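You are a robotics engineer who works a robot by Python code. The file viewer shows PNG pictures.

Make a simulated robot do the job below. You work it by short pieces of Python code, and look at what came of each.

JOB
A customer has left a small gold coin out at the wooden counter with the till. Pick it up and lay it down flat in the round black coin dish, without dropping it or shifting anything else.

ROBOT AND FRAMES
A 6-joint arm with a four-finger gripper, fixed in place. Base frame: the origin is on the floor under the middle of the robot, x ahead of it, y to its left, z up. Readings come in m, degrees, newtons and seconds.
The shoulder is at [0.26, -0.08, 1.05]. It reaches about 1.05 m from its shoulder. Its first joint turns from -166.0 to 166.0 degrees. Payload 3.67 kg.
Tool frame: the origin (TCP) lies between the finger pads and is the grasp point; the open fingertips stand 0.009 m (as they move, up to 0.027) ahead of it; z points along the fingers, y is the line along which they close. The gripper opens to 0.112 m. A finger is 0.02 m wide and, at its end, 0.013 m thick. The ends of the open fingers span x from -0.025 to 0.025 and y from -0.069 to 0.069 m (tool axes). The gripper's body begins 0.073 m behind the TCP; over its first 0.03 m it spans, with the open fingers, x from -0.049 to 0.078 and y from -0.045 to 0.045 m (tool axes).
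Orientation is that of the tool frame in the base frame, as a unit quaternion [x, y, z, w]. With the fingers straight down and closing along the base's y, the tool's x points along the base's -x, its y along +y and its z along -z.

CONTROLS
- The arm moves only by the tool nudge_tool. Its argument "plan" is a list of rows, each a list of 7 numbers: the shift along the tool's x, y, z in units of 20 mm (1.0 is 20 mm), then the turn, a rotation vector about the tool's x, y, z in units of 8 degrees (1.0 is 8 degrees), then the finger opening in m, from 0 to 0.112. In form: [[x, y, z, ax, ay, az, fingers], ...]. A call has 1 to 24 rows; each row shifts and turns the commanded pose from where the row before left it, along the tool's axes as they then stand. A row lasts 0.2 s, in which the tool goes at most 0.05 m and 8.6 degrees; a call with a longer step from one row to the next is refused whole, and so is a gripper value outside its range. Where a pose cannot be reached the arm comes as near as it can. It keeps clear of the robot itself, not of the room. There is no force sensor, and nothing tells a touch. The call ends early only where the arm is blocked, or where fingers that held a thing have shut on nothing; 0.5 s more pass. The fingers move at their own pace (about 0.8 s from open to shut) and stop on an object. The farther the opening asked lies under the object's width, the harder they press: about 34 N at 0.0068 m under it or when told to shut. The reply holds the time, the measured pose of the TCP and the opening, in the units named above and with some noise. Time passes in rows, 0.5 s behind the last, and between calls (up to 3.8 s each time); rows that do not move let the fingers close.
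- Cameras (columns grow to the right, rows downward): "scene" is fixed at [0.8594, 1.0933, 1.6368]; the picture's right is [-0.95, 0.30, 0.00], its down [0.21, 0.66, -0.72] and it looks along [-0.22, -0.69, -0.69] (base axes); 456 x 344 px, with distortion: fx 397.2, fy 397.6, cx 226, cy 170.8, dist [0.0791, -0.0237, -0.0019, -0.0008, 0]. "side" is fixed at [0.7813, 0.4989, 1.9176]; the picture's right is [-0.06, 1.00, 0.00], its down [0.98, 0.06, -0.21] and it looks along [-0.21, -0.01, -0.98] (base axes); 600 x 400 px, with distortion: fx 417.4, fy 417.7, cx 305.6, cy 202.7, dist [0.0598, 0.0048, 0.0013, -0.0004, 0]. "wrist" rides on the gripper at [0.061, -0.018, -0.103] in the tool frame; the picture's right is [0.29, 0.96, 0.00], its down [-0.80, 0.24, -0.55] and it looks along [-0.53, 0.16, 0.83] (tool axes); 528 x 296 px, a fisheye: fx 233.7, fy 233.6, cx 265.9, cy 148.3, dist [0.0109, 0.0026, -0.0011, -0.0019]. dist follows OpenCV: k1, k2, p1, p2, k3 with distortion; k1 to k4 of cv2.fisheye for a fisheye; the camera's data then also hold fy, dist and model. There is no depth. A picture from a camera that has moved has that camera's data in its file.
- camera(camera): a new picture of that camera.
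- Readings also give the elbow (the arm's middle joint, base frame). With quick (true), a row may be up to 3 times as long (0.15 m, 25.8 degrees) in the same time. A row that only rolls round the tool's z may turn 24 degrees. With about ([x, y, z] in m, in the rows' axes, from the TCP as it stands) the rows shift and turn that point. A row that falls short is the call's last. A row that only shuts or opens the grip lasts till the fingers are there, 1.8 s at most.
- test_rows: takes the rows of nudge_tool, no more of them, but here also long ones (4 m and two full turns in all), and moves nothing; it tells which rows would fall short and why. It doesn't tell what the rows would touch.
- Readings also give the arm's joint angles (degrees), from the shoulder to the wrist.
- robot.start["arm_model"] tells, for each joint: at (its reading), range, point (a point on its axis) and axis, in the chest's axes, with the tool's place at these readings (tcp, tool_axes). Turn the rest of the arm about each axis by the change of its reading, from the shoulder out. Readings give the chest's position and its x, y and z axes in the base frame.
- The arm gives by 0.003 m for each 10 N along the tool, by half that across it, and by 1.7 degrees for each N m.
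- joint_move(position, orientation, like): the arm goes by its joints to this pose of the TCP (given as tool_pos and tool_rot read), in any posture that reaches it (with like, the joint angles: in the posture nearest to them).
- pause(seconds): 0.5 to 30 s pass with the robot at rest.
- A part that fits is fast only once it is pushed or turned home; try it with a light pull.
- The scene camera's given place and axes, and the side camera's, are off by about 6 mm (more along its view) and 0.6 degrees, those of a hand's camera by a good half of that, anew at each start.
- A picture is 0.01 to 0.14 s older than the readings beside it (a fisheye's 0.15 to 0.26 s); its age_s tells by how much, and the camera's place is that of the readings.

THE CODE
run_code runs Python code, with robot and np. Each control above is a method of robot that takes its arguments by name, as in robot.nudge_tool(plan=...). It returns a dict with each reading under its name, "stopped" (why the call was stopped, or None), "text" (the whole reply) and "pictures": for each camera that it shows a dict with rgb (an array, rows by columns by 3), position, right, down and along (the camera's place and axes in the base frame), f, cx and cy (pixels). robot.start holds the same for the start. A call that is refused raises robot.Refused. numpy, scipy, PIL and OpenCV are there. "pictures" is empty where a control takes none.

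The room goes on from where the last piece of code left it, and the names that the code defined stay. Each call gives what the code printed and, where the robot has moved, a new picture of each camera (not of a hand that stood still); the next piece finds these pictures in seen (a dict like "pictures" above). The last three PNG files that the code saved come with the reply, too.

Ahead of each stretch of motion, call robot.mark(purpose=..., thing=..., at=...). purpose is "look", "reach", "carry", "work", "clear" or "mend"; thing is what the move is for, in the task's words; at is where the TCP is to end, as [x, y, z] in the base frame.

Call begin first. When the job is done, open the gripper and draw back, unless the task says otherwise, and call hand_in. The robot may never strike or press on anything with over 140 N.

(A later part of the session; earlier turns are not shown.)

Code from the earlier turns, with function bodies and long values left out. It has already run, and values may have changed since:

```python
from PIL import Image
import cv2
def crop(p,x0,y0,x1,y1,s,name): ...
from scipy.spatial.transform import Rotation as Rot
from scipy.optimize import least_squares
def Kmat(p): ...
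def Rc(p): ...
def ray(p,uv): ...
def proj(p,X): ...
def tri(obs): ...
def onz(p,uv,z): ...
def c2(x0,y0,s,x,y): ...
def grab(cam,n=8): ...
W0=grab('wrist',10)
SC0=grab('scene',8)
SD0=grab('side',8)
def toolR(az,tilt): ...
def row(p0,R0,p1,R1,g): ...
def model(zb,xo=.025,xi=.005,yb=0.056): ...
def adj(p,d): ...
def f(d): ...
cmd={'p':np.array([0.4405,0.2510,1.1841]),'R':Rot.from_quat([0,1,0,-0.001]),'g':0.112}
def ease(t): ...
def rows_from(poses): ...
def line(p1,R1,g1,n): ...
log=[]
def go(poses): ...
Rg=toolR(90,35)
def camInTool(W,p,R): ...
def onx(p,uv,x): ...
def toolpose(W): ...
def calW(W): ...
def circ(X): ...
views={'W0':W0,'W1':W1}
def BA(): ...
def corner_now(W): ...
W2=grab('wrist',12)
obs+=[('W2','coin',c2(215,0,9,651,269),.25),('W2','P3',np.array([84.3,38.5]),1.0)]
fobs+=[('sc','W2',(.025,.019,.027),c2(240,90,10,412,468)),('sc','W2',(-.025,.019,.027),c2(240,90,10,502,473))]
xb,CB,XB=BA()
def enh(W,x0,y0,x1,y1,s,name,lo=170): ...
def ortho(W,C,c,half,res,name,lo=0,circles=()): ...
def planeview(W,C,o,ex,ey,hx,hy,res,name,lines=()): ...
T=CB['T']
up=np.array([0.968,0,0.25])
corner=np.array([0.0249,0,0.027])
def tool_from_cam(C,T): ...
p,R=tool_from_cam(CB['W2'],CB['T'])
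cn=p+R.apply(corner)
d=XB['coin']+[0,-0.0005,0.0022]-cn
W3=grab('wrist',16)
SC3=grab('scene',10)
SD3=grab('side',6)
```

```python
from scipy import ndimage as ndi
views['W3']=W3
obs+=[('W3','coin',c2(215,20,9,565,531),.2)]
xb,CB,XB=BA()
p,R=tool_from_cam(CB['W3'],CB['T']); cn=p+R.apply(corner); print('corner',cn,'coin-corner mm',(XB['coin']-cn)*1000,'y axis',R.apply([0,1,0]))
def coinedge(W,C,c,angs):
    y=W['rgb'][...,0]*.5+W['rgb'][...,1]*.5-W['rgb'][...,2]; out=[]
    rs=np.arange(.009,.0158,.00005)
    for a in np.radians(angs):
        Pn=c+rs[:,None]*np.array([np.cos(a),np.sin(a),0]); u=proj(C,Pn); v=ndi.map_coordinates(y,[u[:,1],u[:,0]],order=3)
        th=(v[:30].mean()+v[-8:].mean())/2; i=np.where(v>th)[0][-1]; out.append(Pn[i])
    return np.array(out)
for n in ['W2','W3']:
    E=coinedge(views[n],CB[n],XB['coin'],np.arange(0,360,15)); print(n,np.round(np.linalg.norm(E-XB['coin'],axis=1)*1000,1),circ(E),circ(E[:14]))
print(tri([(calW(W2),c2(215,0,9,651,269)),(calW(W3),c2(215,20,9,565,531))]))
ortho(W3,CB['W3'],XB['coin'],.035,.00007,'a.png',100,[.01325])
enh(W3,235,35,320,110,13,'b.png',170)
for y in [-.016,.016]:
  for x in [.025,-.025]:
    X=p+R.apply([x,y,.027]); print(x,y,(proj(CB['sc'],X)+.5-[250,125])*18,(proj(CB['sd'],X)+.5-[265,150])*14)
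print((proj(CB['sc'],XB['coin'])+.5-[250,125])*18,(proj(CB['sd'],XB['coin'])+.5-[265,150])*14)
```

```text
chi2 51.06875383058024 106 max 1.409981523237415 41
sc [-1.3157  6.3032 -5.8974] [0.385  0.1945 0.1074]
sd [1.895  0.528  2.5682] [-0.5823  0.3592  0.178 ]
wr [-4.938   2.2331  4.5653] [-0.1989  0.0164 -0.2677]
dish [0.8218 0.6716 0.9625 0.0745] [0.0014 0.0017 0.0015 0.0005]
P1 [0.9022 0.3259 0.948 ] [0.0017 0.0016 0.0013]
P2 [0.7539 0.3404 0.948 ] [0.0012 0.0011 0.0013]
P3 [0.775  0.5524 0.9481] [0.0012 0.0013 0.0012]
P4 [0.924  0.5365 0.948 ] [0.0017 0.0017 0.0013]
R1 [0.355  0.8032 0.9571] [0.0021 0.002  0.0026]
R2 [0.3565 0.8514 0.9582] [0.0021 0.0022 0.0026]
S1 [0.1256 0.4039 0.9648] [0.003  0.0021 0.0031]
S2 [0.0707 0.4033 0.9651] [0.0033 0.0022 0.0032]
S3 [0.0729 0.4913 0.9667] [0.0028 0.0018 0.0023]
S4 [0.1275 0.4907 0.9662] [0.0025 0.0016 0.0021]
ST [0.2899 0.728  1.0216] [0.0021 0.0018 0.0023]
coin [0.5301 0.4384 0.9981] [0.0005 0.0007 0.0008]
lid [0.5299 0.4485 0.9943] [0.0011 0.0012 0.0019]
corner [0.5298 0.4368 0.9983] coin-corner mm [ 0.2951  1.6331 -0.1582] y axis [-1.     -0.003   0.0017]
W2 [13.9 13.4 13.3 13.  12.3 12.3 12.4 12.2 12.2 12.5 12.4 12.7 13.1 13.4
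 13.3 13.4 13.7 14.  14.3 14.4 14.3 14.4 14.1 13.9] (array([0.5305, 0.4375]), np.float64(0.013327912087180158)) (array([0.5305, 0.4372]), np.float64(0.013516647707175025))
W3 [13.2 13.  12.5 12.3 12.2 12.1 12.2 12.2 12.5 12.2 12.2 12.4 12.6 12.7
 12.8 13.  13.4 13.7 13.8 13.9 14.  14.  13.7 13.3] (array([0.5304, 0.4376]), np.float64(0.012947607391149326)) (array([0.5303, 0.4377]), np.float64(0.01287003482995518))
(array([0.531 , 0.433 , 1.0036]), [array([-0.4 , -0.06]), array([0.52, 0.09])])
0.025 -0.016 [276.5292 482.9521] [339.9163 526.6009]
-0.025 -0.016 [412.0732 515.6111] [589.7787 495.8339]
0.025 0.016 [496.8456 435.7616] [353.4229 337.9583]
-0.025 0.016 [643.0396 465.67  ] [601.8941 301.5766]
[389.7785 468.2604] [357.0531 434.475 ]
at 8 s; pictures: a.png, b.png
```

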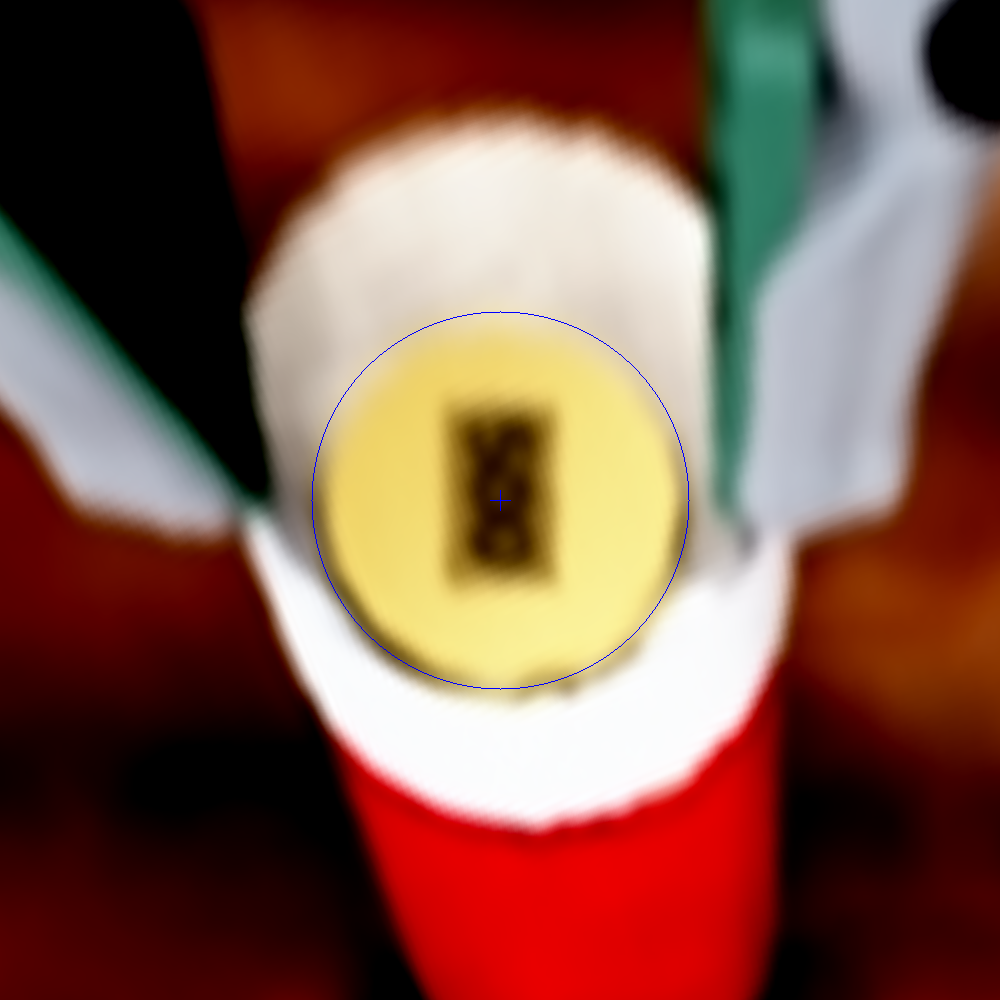

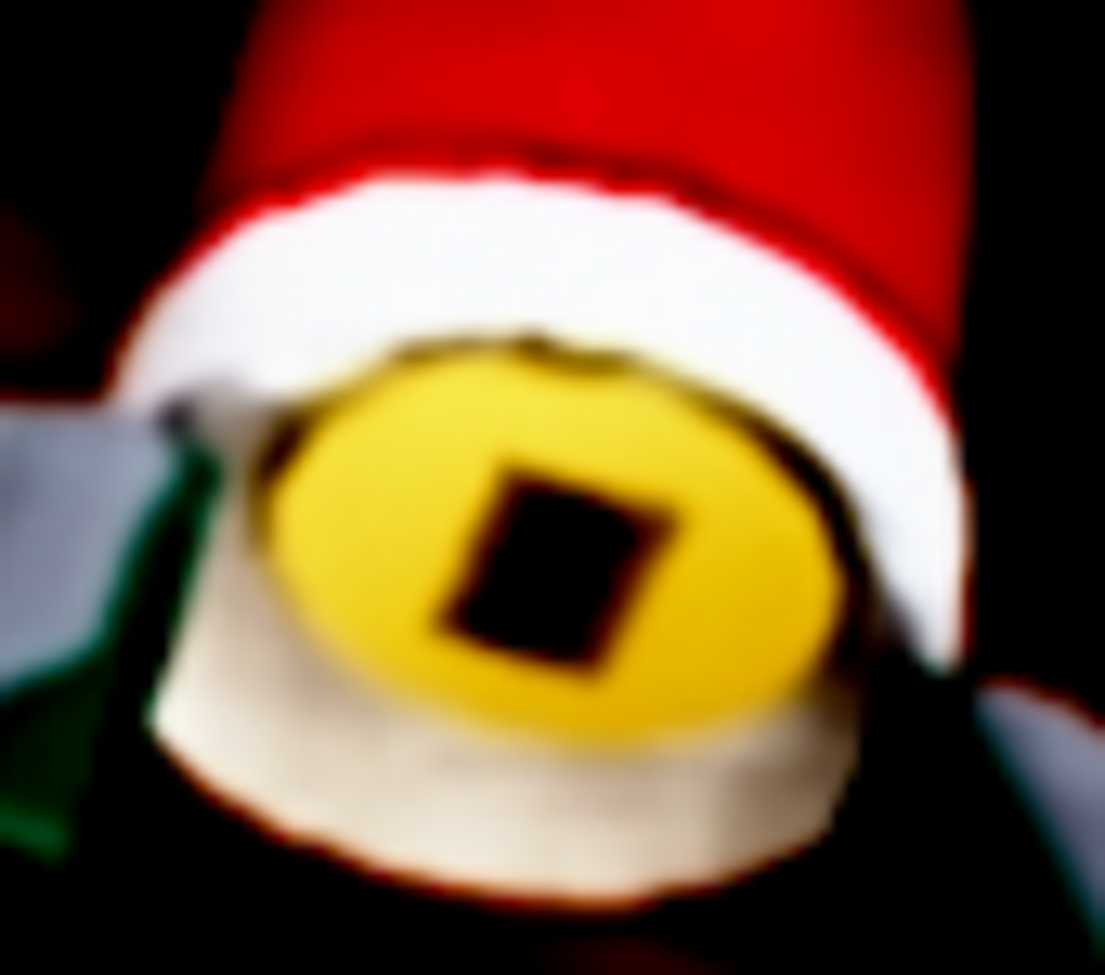

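```python
def gray(W): return np.clip(W['rgb'].mean(2),0,255).astype(np.float32)
def hp(W):
    g=np.log(gray(W)+10); g=cv2.GaussianBlur(g,(0,0),.7)-cv2.GaussianBlur(g,(0,0),5); return np.clip(128+g*220,0,255).astype(np.uint8)
mask=np.full((296,528),255,np.uint8)
cv2.fillPoly(mask,[np.array([(30,296),(60,235),(105,185),(140,175),(170,85),(215,55),(255,55),(245,130),(222,200),(205,222),(290,232),(270,190),(272,130),(298,78),(335,85),(385,135),(400,225),(440,240),(470,296)])],0)
yy,xx=np.mgrid[:296,:528]; mask[np.hypot(xx-266,yy-148)>252]=0; mask[:120,235:325]=0; mask[10:75,380:450]=0; mask[:70,:90]=0
mask=cv2.erode(mask,np.ones((9,9),np.uint8))
def track(Wa,Wb):
    a,b=hp(Wa),hp(Wb); pa=cv2.goodFeaturesToTrack(a,300,.03,6,mask=mask)
    pb,st,_=cv2.calcOpticalFlowPyrLK(a,b,pa,None,winSize=(13,13),maxLevel=2); pc,st2,_=cv2.calcOpticalFlowPyrLK(b,a,pb,None,winSize=(13,13),maxLevel=2)
    ok=(st&st2).ravel().astype(bool)&(np.linalg.norm(pa-pc,axis=2).ravel()<.3)
    return pa[ok,0],pb[ok,0]
pa,pb=track(W2,W3); print(len(pa))
im=np.ascontiguousarray(cv2.resize(W3['rgb'].astype(np.uint8),None,fx=3,fy=3,interpolation=cv2.INTER_CUBIC))
for a,b in zip(pa,pb): cv2.line(im,tuple(int(v) for v in a*3+1),tuple(int(v) for v in b*3+1),(0,255,0),1); cv2.circle(im,tuple(int(v) for v in b*3+1),3,(0,255,255))
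Image.fromarray(im).save('a.png')
for n in ['W1','W2','W3']:
    print(n,np.degrees((toolpose(views[n])[1]*Rg.inv()).as_rotvec()),np.degrees((tool_from_cam(CB[n],CB['T'])[1]*Rg.inv()).as_rotvec()))
def camAt(p,R,T):
    q=dict(T); q['position']=p+R.apply(T['position'])
    for k in ['right','down','along']: q[k]=R.apply(T[k])
    return q
K1,K2,K3=[camAt(l[0]['p'],l[0]['R'],CB['T']) for l in log]
X,e=tri([(K2,c2(215,0,9,651,269)),(K3,c2(215,20,9,565,531))]); print('cmd poses',(X-cmd['p']-Rg.apply(corner))*1000,e)
```

```text
25
W1 [-0.2602 -0.1685  0.1455] [-0.3029 -0.157   0.0829]
W2 [-0.2768 -0.2191  0.0467] [-0.2215 -0.2811  0.0368]
W3 [-0.101   0.0917  0.1711] [-0.1187  0.1     0.1702]
cmd poses [ 1.1959 -5.3465  5.6565] [array([-0.49, -0.08]), array([0.63, 0.13])]
at 8 s; pictures: a.png
```

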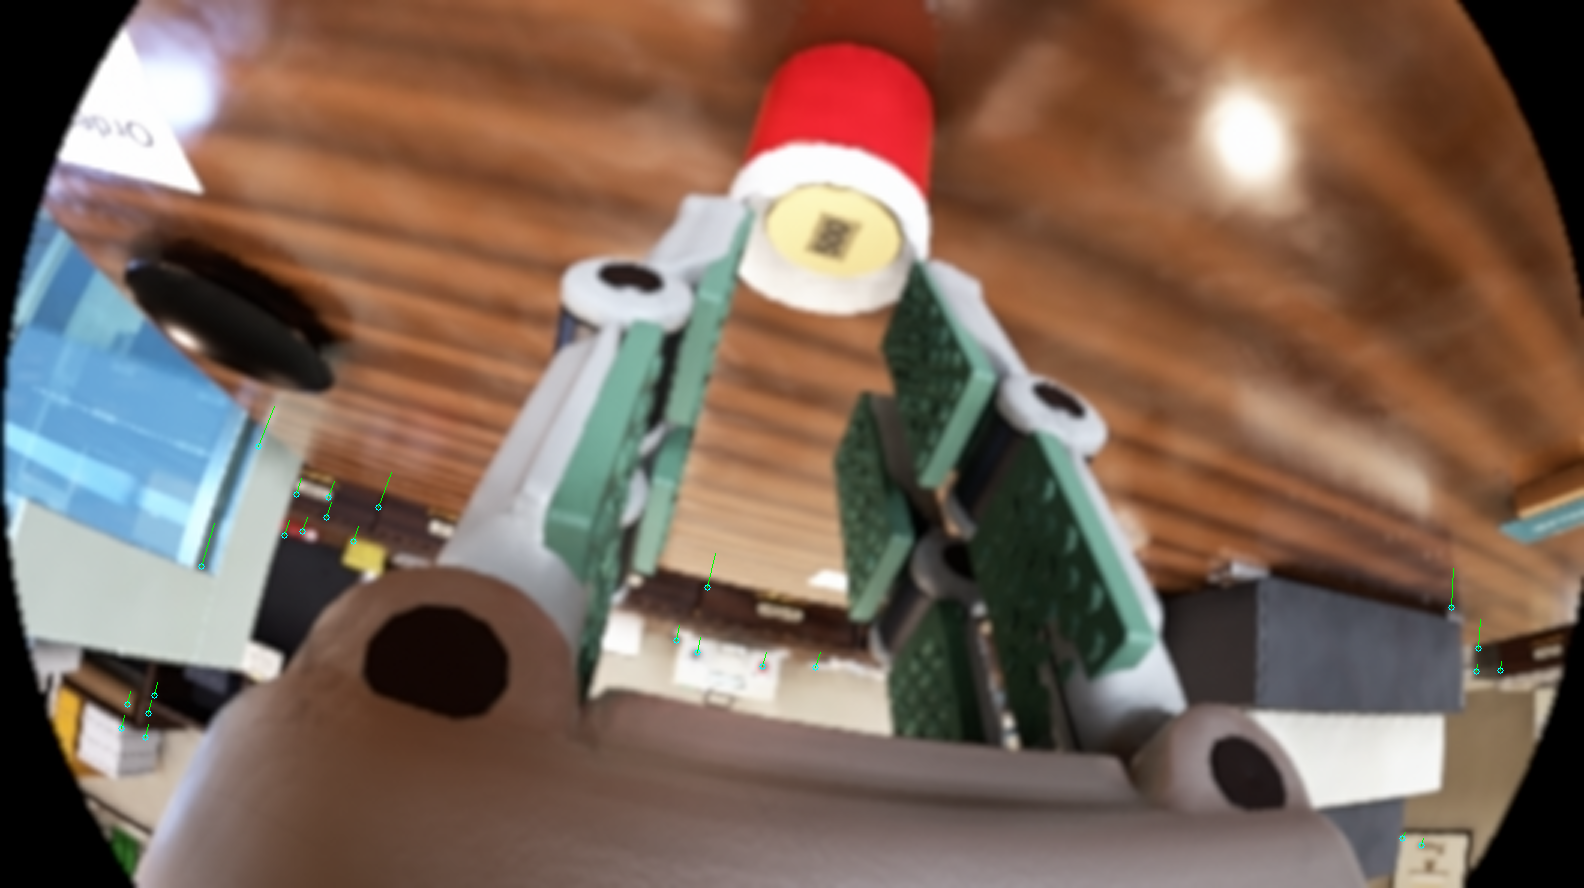

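```python
W3b=grab('wrist',16); SC3b=grab('scene',10); SD3b=grab('side',8)
print(W3['age_s'],W3b['age_s'],W3['position'],W3b['position'],toolpose(W3b)[0]-cmd['p'],np.degrees((toolpose(W3b)[1]*Rg.inv()).as_rotvec()))
def shift(Wa,Wb,box,init=(0,0)):
    x0,y0,x1,y1=box; Y,X=np.mgrid[y0:y1,x0:x1]
    A=ndi.gaussian_filter(Wa['rgb'],(.7,.7,0)); B=ndi.gaussian_filter(Wb['rgb'],(.7,.7,0)); a=A[y0:y1,x0:x1]
    Bs=[ndi.spline_filter(B[...,k]) for k in range(3)]
    def f(d):
        b=np.stack([ndi.map_coordinates(Bs[k],[Y+d[1],X+d[0]],prefilter=False) for k in range(3)],-1); return (b*d[2]+d[3]-a).ravel()
    s=least_squares(f,[init[0]+.01,init[1]+.01,1,0],diff_step=None); return s.x[:2],round(float(s.fun.std()),1)
print('coin',shift(W3,W3b,(264,66,291,91)),'bg',shift(W3,W3b,(222,208,262,232)))
print('scene grip',shift(SC3,SC3b,(254,85,286,110)),'jar',shift(SC0,SC3b,(262,160,284,176)))
print('side grip',shift(SD3,SD3b,(250,145,282,180)))
ortho(W3b,CB['W3'],XB['coin'],.035,.00007,'a.png',100,[.01325]); crop(SC3b,250,125,300,180,18,'b.png'); crop(SD3b,265,150,325,210,14,'c.png')
```

```text
0.201 0.201 [0.5485 0.3334 1.0848] [0.5485 0.3334 1.0848] [-0.001   0.0003 -0.0002] [-0.101   0.0917  0.1711]
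coin (array([ 0.0005, -0.    ]), 0.7) bg (array([-0.0002, -0.0024]), 0.4)
scene grip (array([-0.0005, -0.    ]), 0.2) jar (array([-0.0248, -0.076 ]), 5.7)
side grip (array([ 0.0002, -0.0007]), 0.2)
at 8 s; pictures: a.png, b.png, c.png
```

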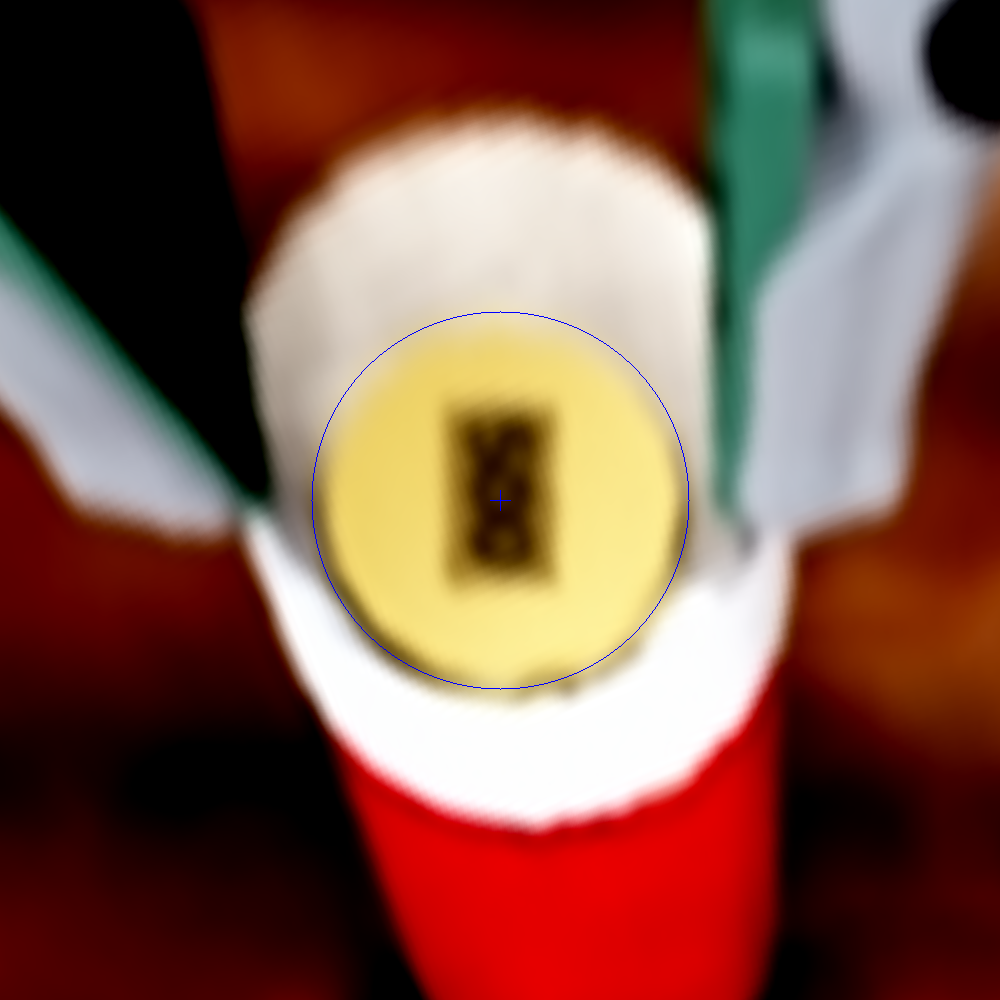

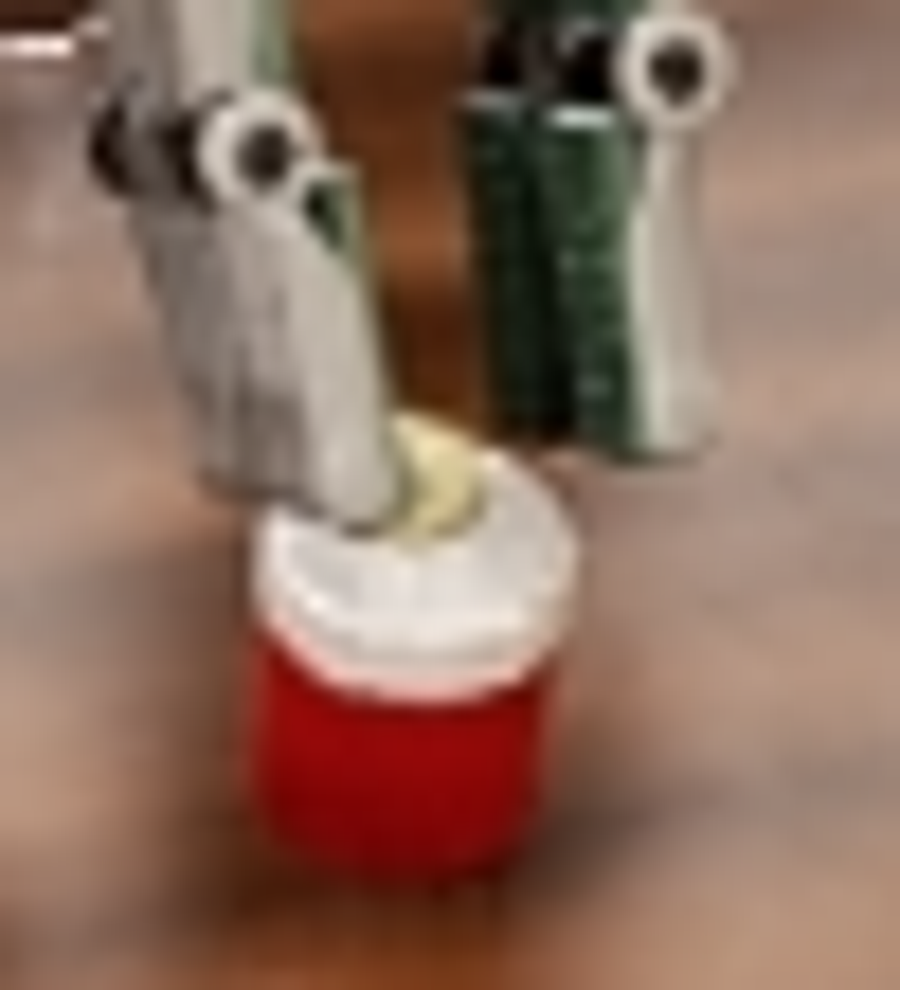

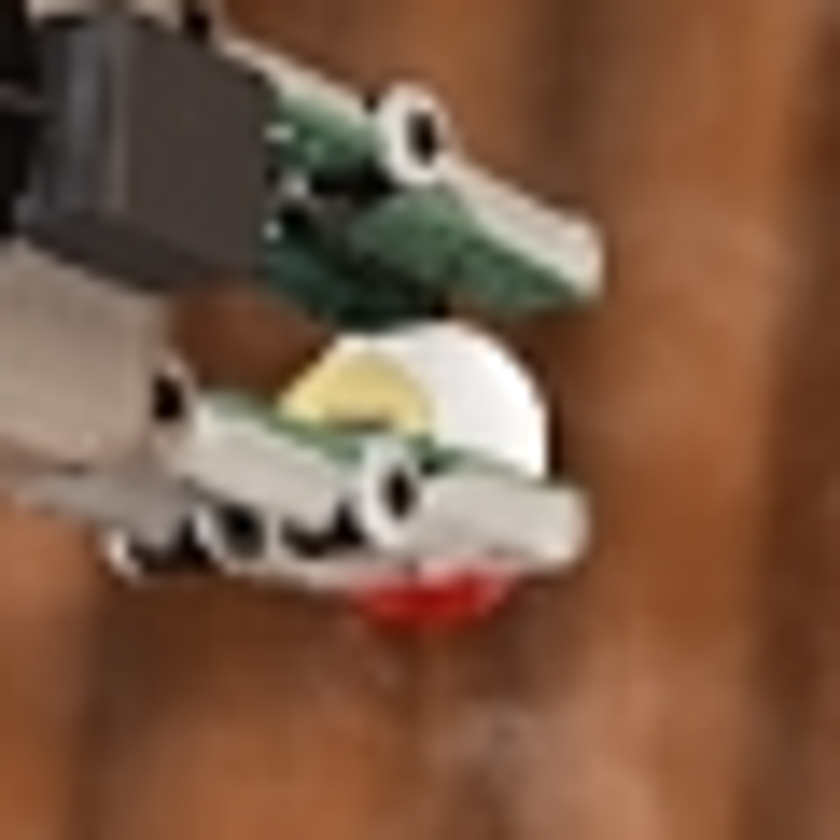

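```python
r=robot.pause(seconds=0.5); print(r['text'])
W3b=grab('wrist',16); SC3b=grab('scene',10); SD3b=grab('side',8)
print(W3['age_s'],W3b['age_s'],W3['position'],W3b['position'],toolpose(W3b)[0]-cmd['p'],np.degrees((toolpose(W3b)[1]*Rg.inv()).as_rotvec()))
print('coin',shift(W3,W3b,(264,66,291,91)),'bg',shift(W3,W3b,(222,208,262,232)))
print('scene grip',shift(SC3,SC3b,(254,85,286,110)),'jar',shift(SC0,SC3b,(262,160,284,176)))
print('side grip',shift(SD3,SD3b,(250,145,282,180)))
ortho(W3b,CB['W3'],XB['coin'],.035,.00007,'a.png',100,[.01325]); crop(SC3b,250,125,300,180,18,'b.png'); crop(SD3b,265,150,325,210,14,'c.png')
```

```text
clock: 8.8
tool_pos: [0.5309, 0.4436, 1.0363]
tool_rot: [-0.674, 0.675, 0.214, 0.212]
finger_gap: 0.0307
joint angles: [-62.1, 16.4, 0.0, 108.3, 35.0, 28.0, -55.2]
elbow: [0.3349, 0.062, 1.4439]
chest position: [0.2615, 0.0008, 1.0484]
chest axes: [[1.0, 0.0, -0.0013], [0.0, 1.0, -0.0007], [0.0013, 0.0007, 1.0]]
0.201 0.213 [0.5485 0.3334 1.0848] [0.5484 0.3336 1.085 ] [-0.0011  0.0005 -0.    ] [-0.0979  0.079   0.1835]
coin (array([-0.142, -0.728]), 1.6) bg (array([-0.2328, -0.0932]), 3.9)
scene grip (array([ 0.1713, -0.1133]), 3.4) jar (array([-0.0059, -0.0689]), 5.5)
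side grip (array([ 0.0659, -0.1562]), 3.6)
at 9 s; pictures: scene, wrist, side, a.png, b.png, c.png
```

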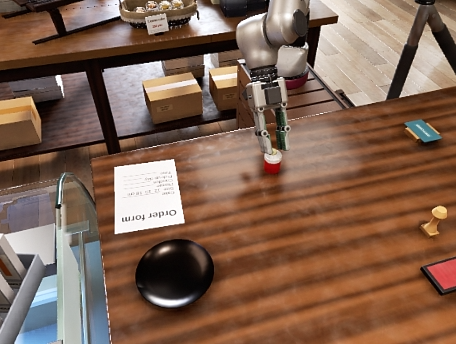

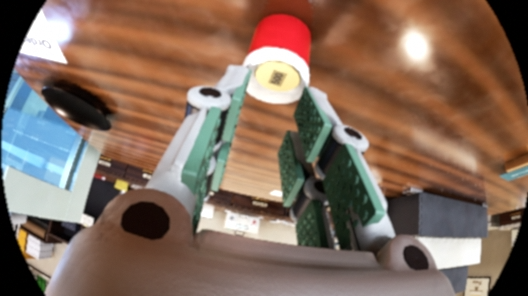

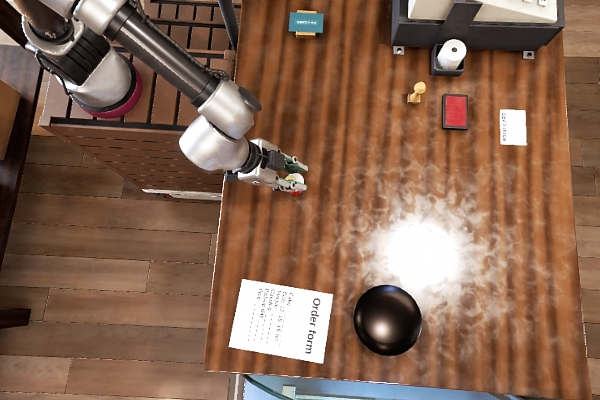

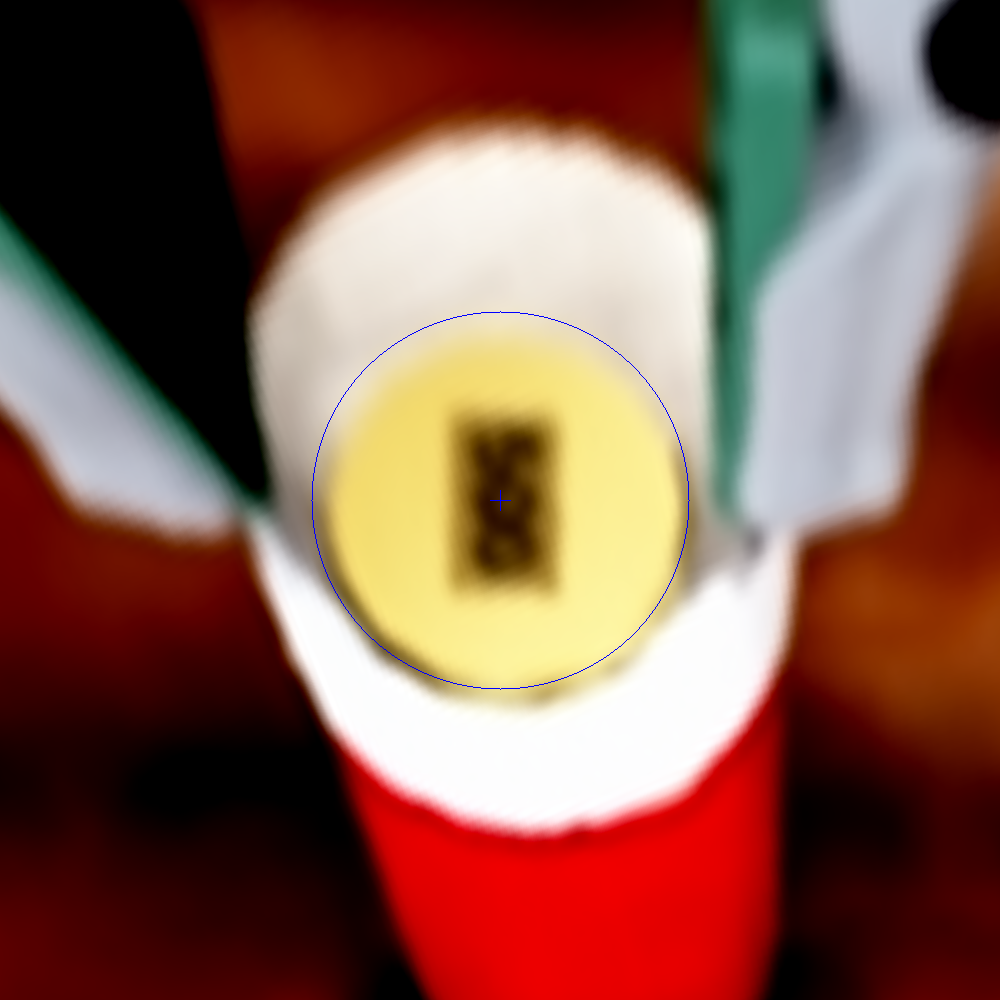

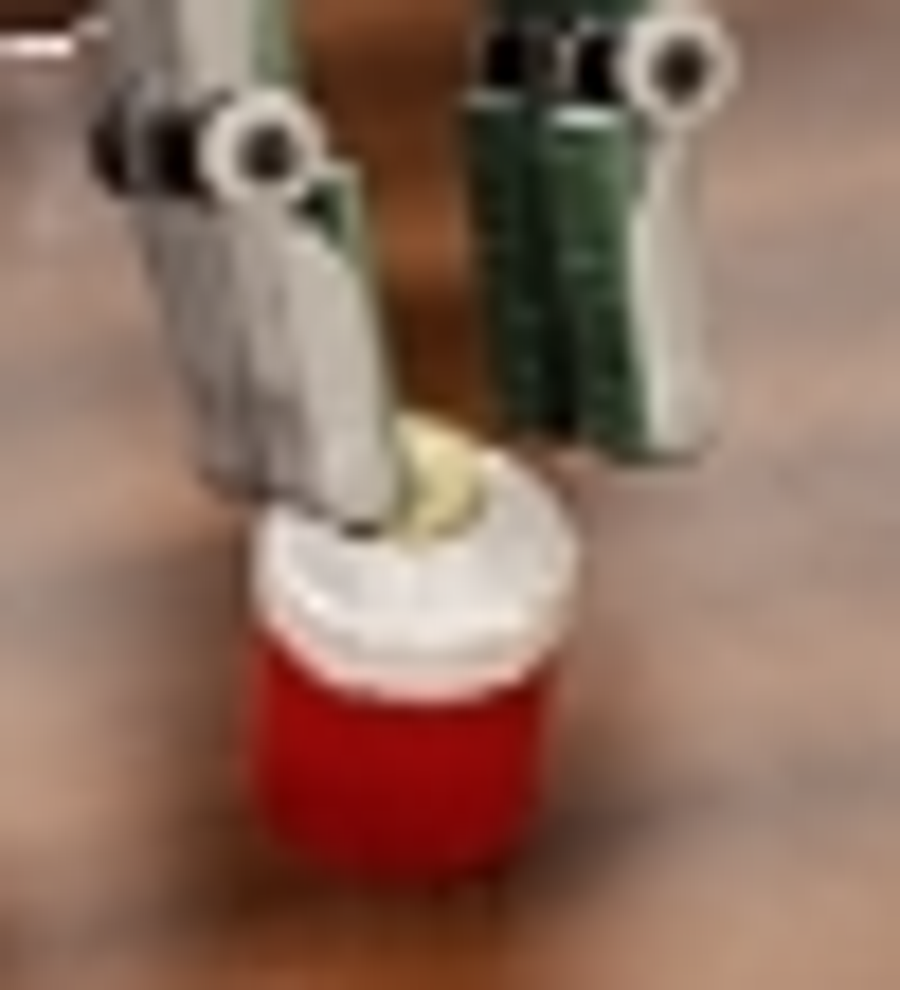

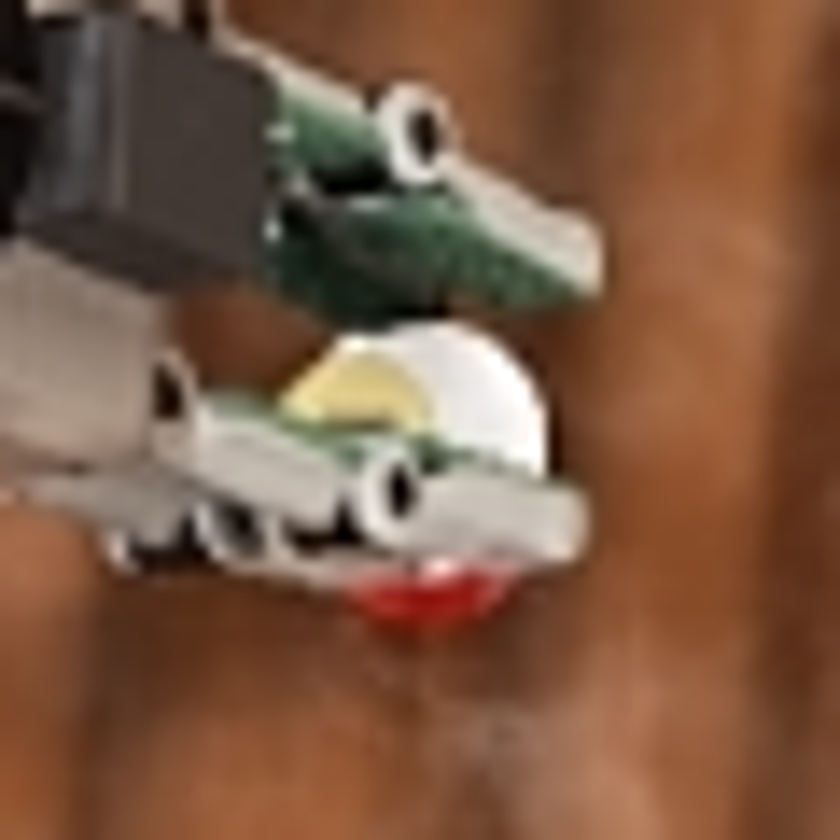

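```python
def blob(W,c,rad,thr=None,up=8):
    x0,y0=int(c[0])-rad,int(c[1])-rad; g=cv2.resize(gray(W)[y0:y0+2*rad+1,x0:x0+2*rad+1],None,fx=up,fy=up,interpolation=cv2.INTER_CUBIC)
    ci=(int((c[1]-y0+.5)*up),int((c[0]-x0+.5)*up))
    lab,_=ndi.label(g<thr); m=lab==lab[ci]; ys,xs=np.nonzero(m)
    return np.array([x0+(xs.mean()+.5)/up-.5,y0+(ys.mean()+.5)/up-.5]),m.sum()/up**2
H={}
for n,W,cs,th in [('0',W0,[(82,87),(441,183)],75),('2',W2,[(200,90),(360,135)],125),('3',W3b,[(210,91.5),(352.5,132.5)],125)]:
    H[n]=[blob(W,c,16,th) for c in cs]; print(n,H[n])
Hs=[blob(SC3b,c2(250,125,18,*a),4,125) for a in [(266,153),(680,68)]]; Hd=[blob(SD3b,c2(265,150,14,*a),4,125) for a in [(400,492),(424,133)]]
print(Hs,Hd)
T=CB['T']
def fh(x):
    r=[]
    for n,g,z in [('0',.056+x[3],.009),('2',.0188,.0269),('3',.0156,.027)]:
        r.append((proj(T,[[x[0],-g-x[1],z+x[2]],[x[0],g+x[1],z+x[2]]])-np.array([h[0] for h in H[n]])).ravel())
    return np.r_[np.concatenate(r),x[3]/.001*.3]
s=least_squares(fh,[.027,.012,-.04,0],x_scale=1e-3); print(s.x,s.fun,np.sqrt(np.diag(np.linalg.inv(s.jac.T@s.jac)))*.3); xh=s.x
def ycent(W,c,rad=8,up=8):
    x0,y0=int(c[0])-rad,int(c[1])-rad; a=cv2.resize(W['rgb'][y0:y0+2*rad+1,x0:x0+2*rad+1],None,fx=up,fy=up,interpolation=cv2.INTER_CUBIC)
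    m=ndi.binary_fill_holes((a[...,1]>165)&(a[...,1]-a[...,2]>30)); lab,_=ndi.label(m); m=lab==lab[rad*up,rad*up]; ys,xs=np.nonzero(m)
    return np.array([x0+(xs.mean()+.5)/up-.5,y0+(ys.mean()+.5)/up-.5]),m.sum()/up**2
cs_,cd_=c2(243,135,14,403,226),c2(265,160,14,356,294)
print(cs_,ycent(SC0,cs_),cd_,ycent(SD0,cd_))
p,R=tool_from_cam(CB['W3'],T)
uc=c2(215,20,9,565,531)+[-.14,-.73]+[0,.35]
hp_=np.array([[-xh[0],-.0156-xh[1],.027+xh[2]],[-xh[0],.0156+xh[1],.027+xh[2]]])
for h in [-1,0,1,2,3]:
    cn=p+R.apply(corner); X=onz(CB['W3'],uc,cn[2]-h/1000)
    es=(proj(CB['sc'],p+R.apply(hp_))-proj(CB['sc'],X))-(np.array([a[0] for a in Hs])-cs_)
    ed=(proj(CB['sd'],p+R.apply(hp_))-proj(CB['sd'],X))-(np.array([a[0] for a in Hd])-cd_)
    print(h,(X-cn)*1000,'scene',es.ravel(),'side',ed.ravel())
```

```text
0 [(array([83.7672, 87.0989]), np.float64(165.625)), (array([439.5058, 180.6516]), np.float64(79.09375))]
2 [(array([200.4438,  89.6915]), np.float64(145.984375)), (array([360.0175, 134.9025]), np.float64(111.78125))]
3 [(array([209.9112,  91.9068]), np.float64(147.609375)), (array([352.5532, 132.5425]), np.float64(110.359375))]
[(array([264.4282, 133.1552]), np.float64(9.0625)), (array([287.3853, 128.4593]), np.float64(9.234375))] [(array([293.1664, 184.6598]), np.float64(6.484375)), (array([295.004 , 159.1338]), np.float64(7.640625))]
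[ 0.0258  0.0128 -0.0482 -0.0003] [-0.4323  0.2675 -0.4172 -0.7019  0.5779  0.2404 -0.1681 -0.0454 -0.189
  0.0287  0.7273  0.0848 -0.0832] [0.0001 0.0001 0.0002 0.0002]
[271.2857 150.6429] (array([271.3531, 151.0216]), np.float64(54.546875)) [289.9286 180.5   ] (array([289.8591, 180.4222]), np.float64(95.859375))
-1 [0.6983 0.0057 1.    ] scene [0.3354 1.191  0.4701 1.1626] side [0.9442 0.3384 0.8808 0.2098]
0 [0.4854 1.1955 0.    ] scene [0.1026 0.5883 0.2373 0.5599] side [0.3983 0.2799 0.3349 0.1514]
1 [ 0.2725  2.3853 -1.    ] scene [-0.1302 -0.0145  0.0045 -0.0429] side [-0.1464  0.2216 -0.2098  0.0931]
2 [ 0.0596  3.575  -2.    ] scene [-0.363  -0.6174 -0.2283 -0.6457] side [-0.69    0.1635 -0.7534  0.0349]
3 [-0.1533  4.7648 -3.    ] scene [-0.5959 -1.2203 -0.4612 -1.2487] side [-1.2325  0.1054 -1.2958 -0.0231]
at 9 s; pictures: none, as the robot has not moved
```

```python
d=np.array([0.0003,0.0016,-0.0031])
ps=line(cmd['p']+d,Rg,0.031,3); ps+=[ps[-1]]*2
robot.mark(purpose='reach',thing='gold coin',at=[float(v) for v in ps[-1][0]])
r=go(ps)
W4=grab('wrist',16); SC4=grab('scene',10); SD4=grab('side',8)
print('read move',(corner_now(W4)-corner_now(W3b))*1000)
p,R=tool_from_cam(CB['W3'],T); cn=p+R.apply(corner); Xc=onz(CB['W3'],uc,cn[2]-.0009)
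print('expected coin shift',proj(CB['W3'],Xc-d)-uc,'per mm z',proj(CB['W3'],Xc+[0,0,.001])-uc,'per mm y',proj(CB['W3'],Xc-[0,.001,0])-uc)
print('coin',shift(W3b,W4,(266,68,289,88),(0,2)),'bg',shift(W3b,W4,(222,208,262,232)),'jarbase',shift(W3b,W4,(262,6,310,32),(0,1)))
print('scene fingers',shift(SC3b,SC4,(256,112,292,142)),'exp',proj(CB['sc'],p+d)-proj(CB['sc'],p),'jar',shift(SC3b,SC4,(262,160,284,176)))
print('side',shift(SD3b,SD4,(272,152,308,170)),'exp',proj(CB['sd'],p+d)-proj(CB['sd'],p))
K=camAt(p+d,R,T)
ortho(W4,K,Xc,.035,.00007,'a.png',100,[.01325]); crop(SC4,250,125,300,180,18,'b.png'); crop(W4,215,20,345,130,9,'c.png')
```

```text
clock: 9.9
tool_pos: [0.5297, 0.4448, 1.0342]
tool_rot: [0.674, -0.674, -0.214, -0.213]
finger_gap: 0.0307
joint angles: [-62.2, 16.7, 0.0, 108.3, 35.3, 27.7, -55.4]
elbow: [0.3344, 0.0624, 1.4439]
joints allow a turn about the tool's z of: [230.0, -110.0]
chest position: [0.2614, 0.0007, 1.0484]
chest axes: [[1.0, 0.0, -0.0013], [0.0, 1.0, -0.0007], [0.0013, 0.0007, 1.0]]
stopped None cmd [0.5314 0.4436 1.0324] meas-cmd mm [-1.6732  1.2013  1.8064] deg [0.1528 0.0773 0.0244]
read move [ 1.0059  0.5685 -2.9451]
expected coin shift [0.6049 2.7202] per mm z [-0.2235  1.3548] per mm y [ 0.5278 -1.0313]
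coin (array([-0.2093,  2.0204]), 3.0) bg (array([0.0181, 0.2395]), 4.7) jarbase (array([0.2387, 0.7967]), 1.6)
scene fingers (array([0.1198, 0.9134]), 8.6) exp [0.0248 1.459 ] jar (array([0.0197, 0.0093]), 0.9)
side (array([0.5796, 0.3761]), 6.1) exp [0.7743 0.5641]
at 10 s; pictures: scene, wrist, side, a.png, b.png, c.png
```

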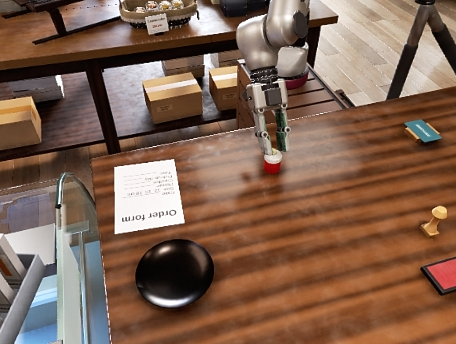

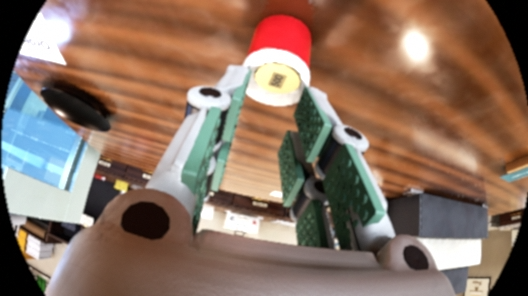

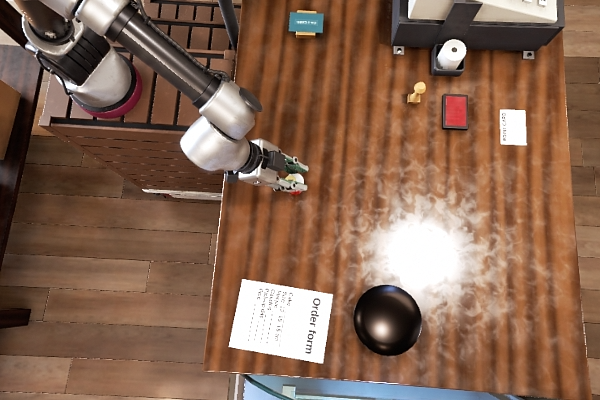

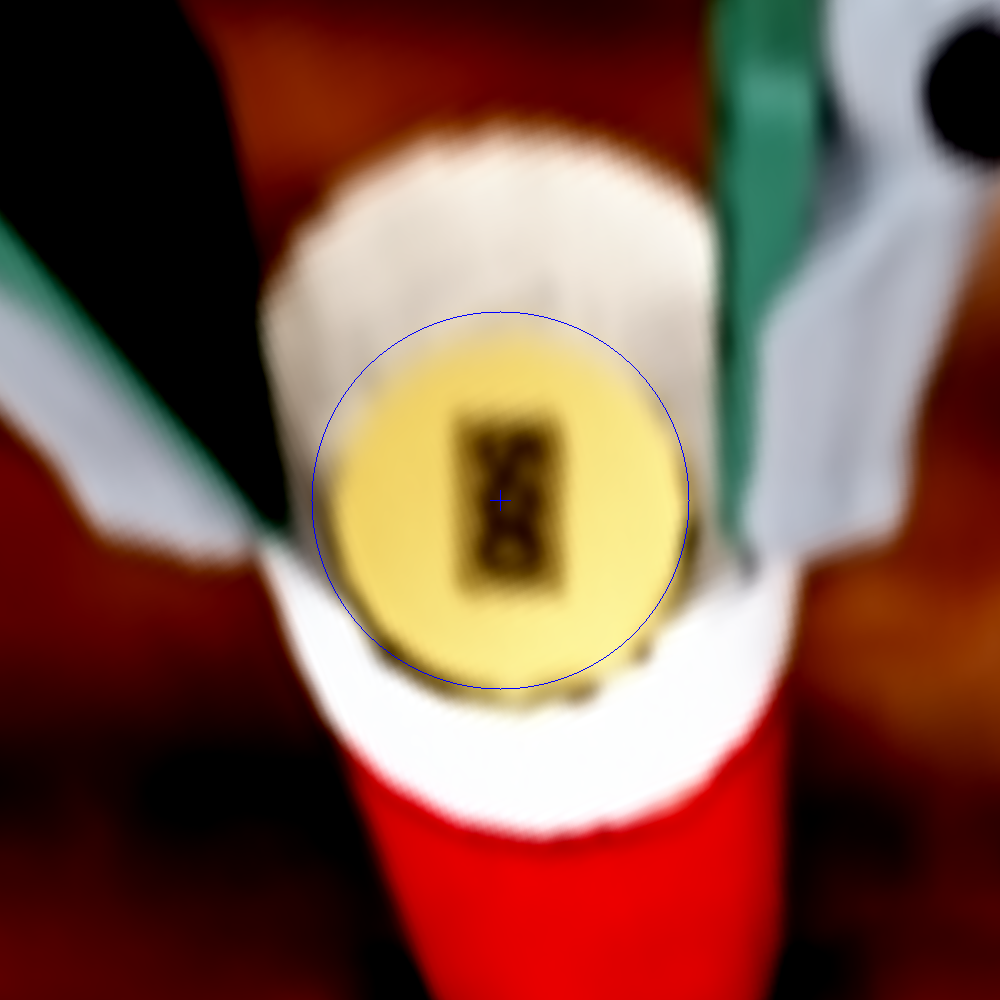

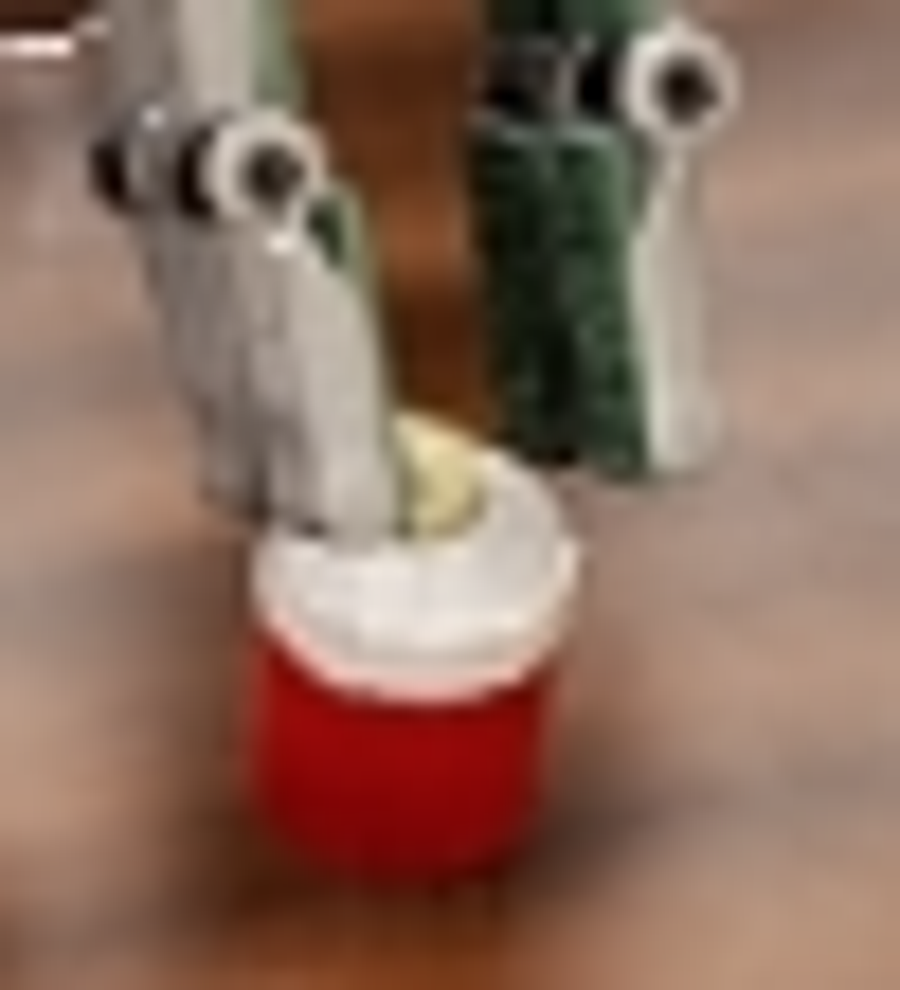

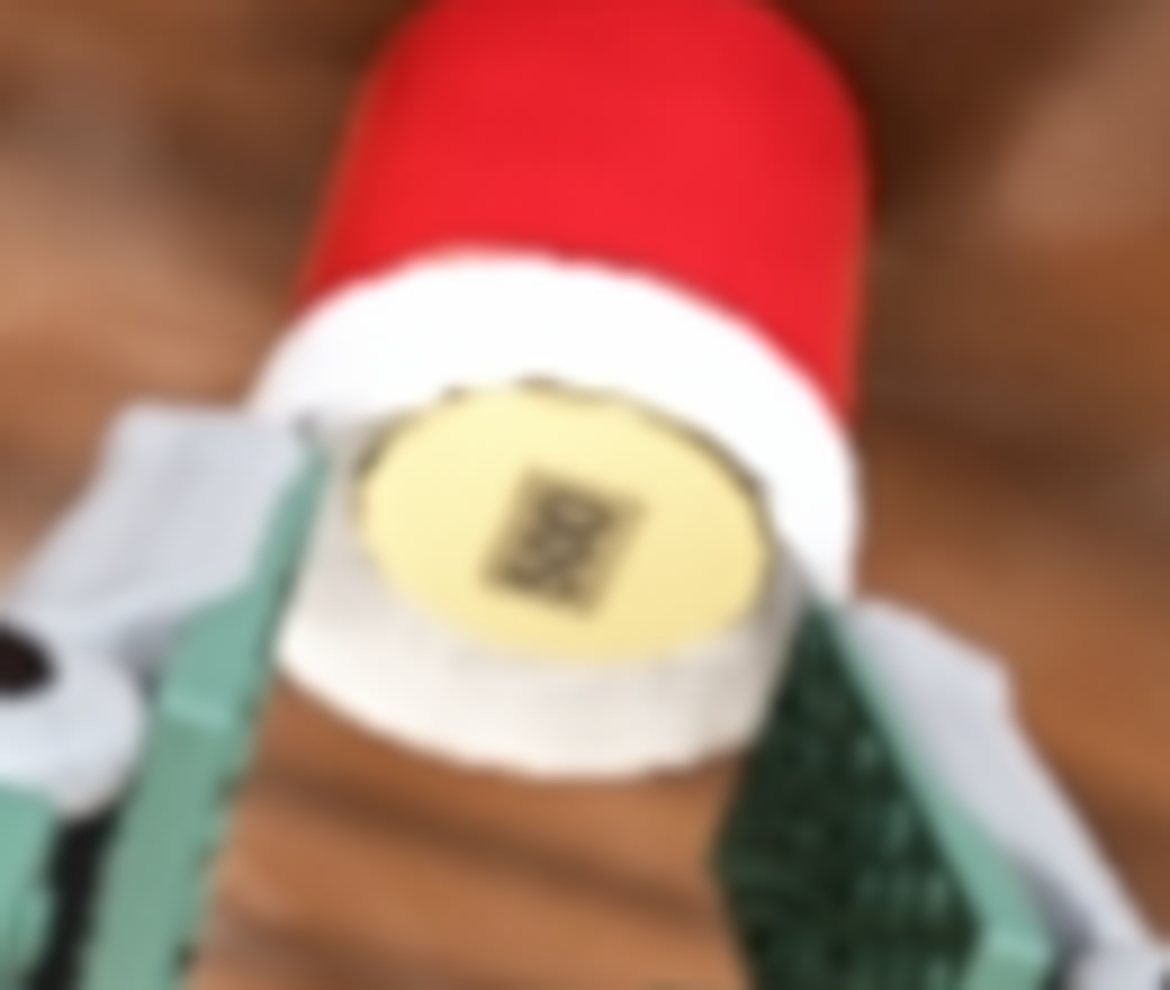

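```python
def strip(Ws,boxes,s,name,lo=0):
    rows=[]
    for b in boxes:
        rows.append(np.hstack([cv2.resize(np.clip((W['rgb'][b[1]:b[3],b[0]:b[2]]-lo)/(255-lo),0,1)*255,None,fx=s,fy=s,interpolation=cv2.INTER_CUBIC) for W in Ws]))
    Image.fromarray(np.clip(np.vstack(rows),0,255).astype(np.uint8)).save(name)
strip([W3b,W3,W4],[(238,57,266,81),(291,72,319,96)],18,'a.png',110)
def hinges(SC,SD,Hs,Hd): return [blob(SC,a[0],4,125) for a in Hs],[blob(SD,a[0],4,125) for a in Hd]
Hs4,Hd4=hinges(SC4,SD4,[(a[0]+[0,1],) for a in Hs],[(a[0]+[.6,.4],) for a in Hd])
ds=np.array([a[0]-b[0] for a,b in zip(Hs4,Hs)]); dd=np.array([a[0]-b[0] for a,b in zip(Hd4,Hd)]); print(ds,dd)
hb=(p+R.apply(hp_)).mean(0)
def fm(m):
    return np.r_[(proj(CB['W3'],Xc-m)-uc-[-.21,2.02])/.1,(proj(CB['sc'],hb+m)-proj(CB['sc'],hb)-ds.mean(0))/.1,(proj(CB['sd'],hb+m)-proj(CB['sd'],hb)-dd.mean(0))/.1]
s=least_squares(fm,d,x_scale=1e-3); print(s.x*1000,s.fun,'coin-corner',(Xc-cn-s.x)*1000); m4=s.x
```

```text
[[0.1738 1.2851]
 [0.2184 1.1344]] [[ 1.5212 -0.9262]
 [ 0.5269  0.3214]]
[-0.2816  1.5754 -2.7171] [-1.1396 -1.0283  0.7351  1.1971 -2.3294  5.8597] coin-corner [0.5754 0.6909 1.8171]
at 10 s; pictures: a.png
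```

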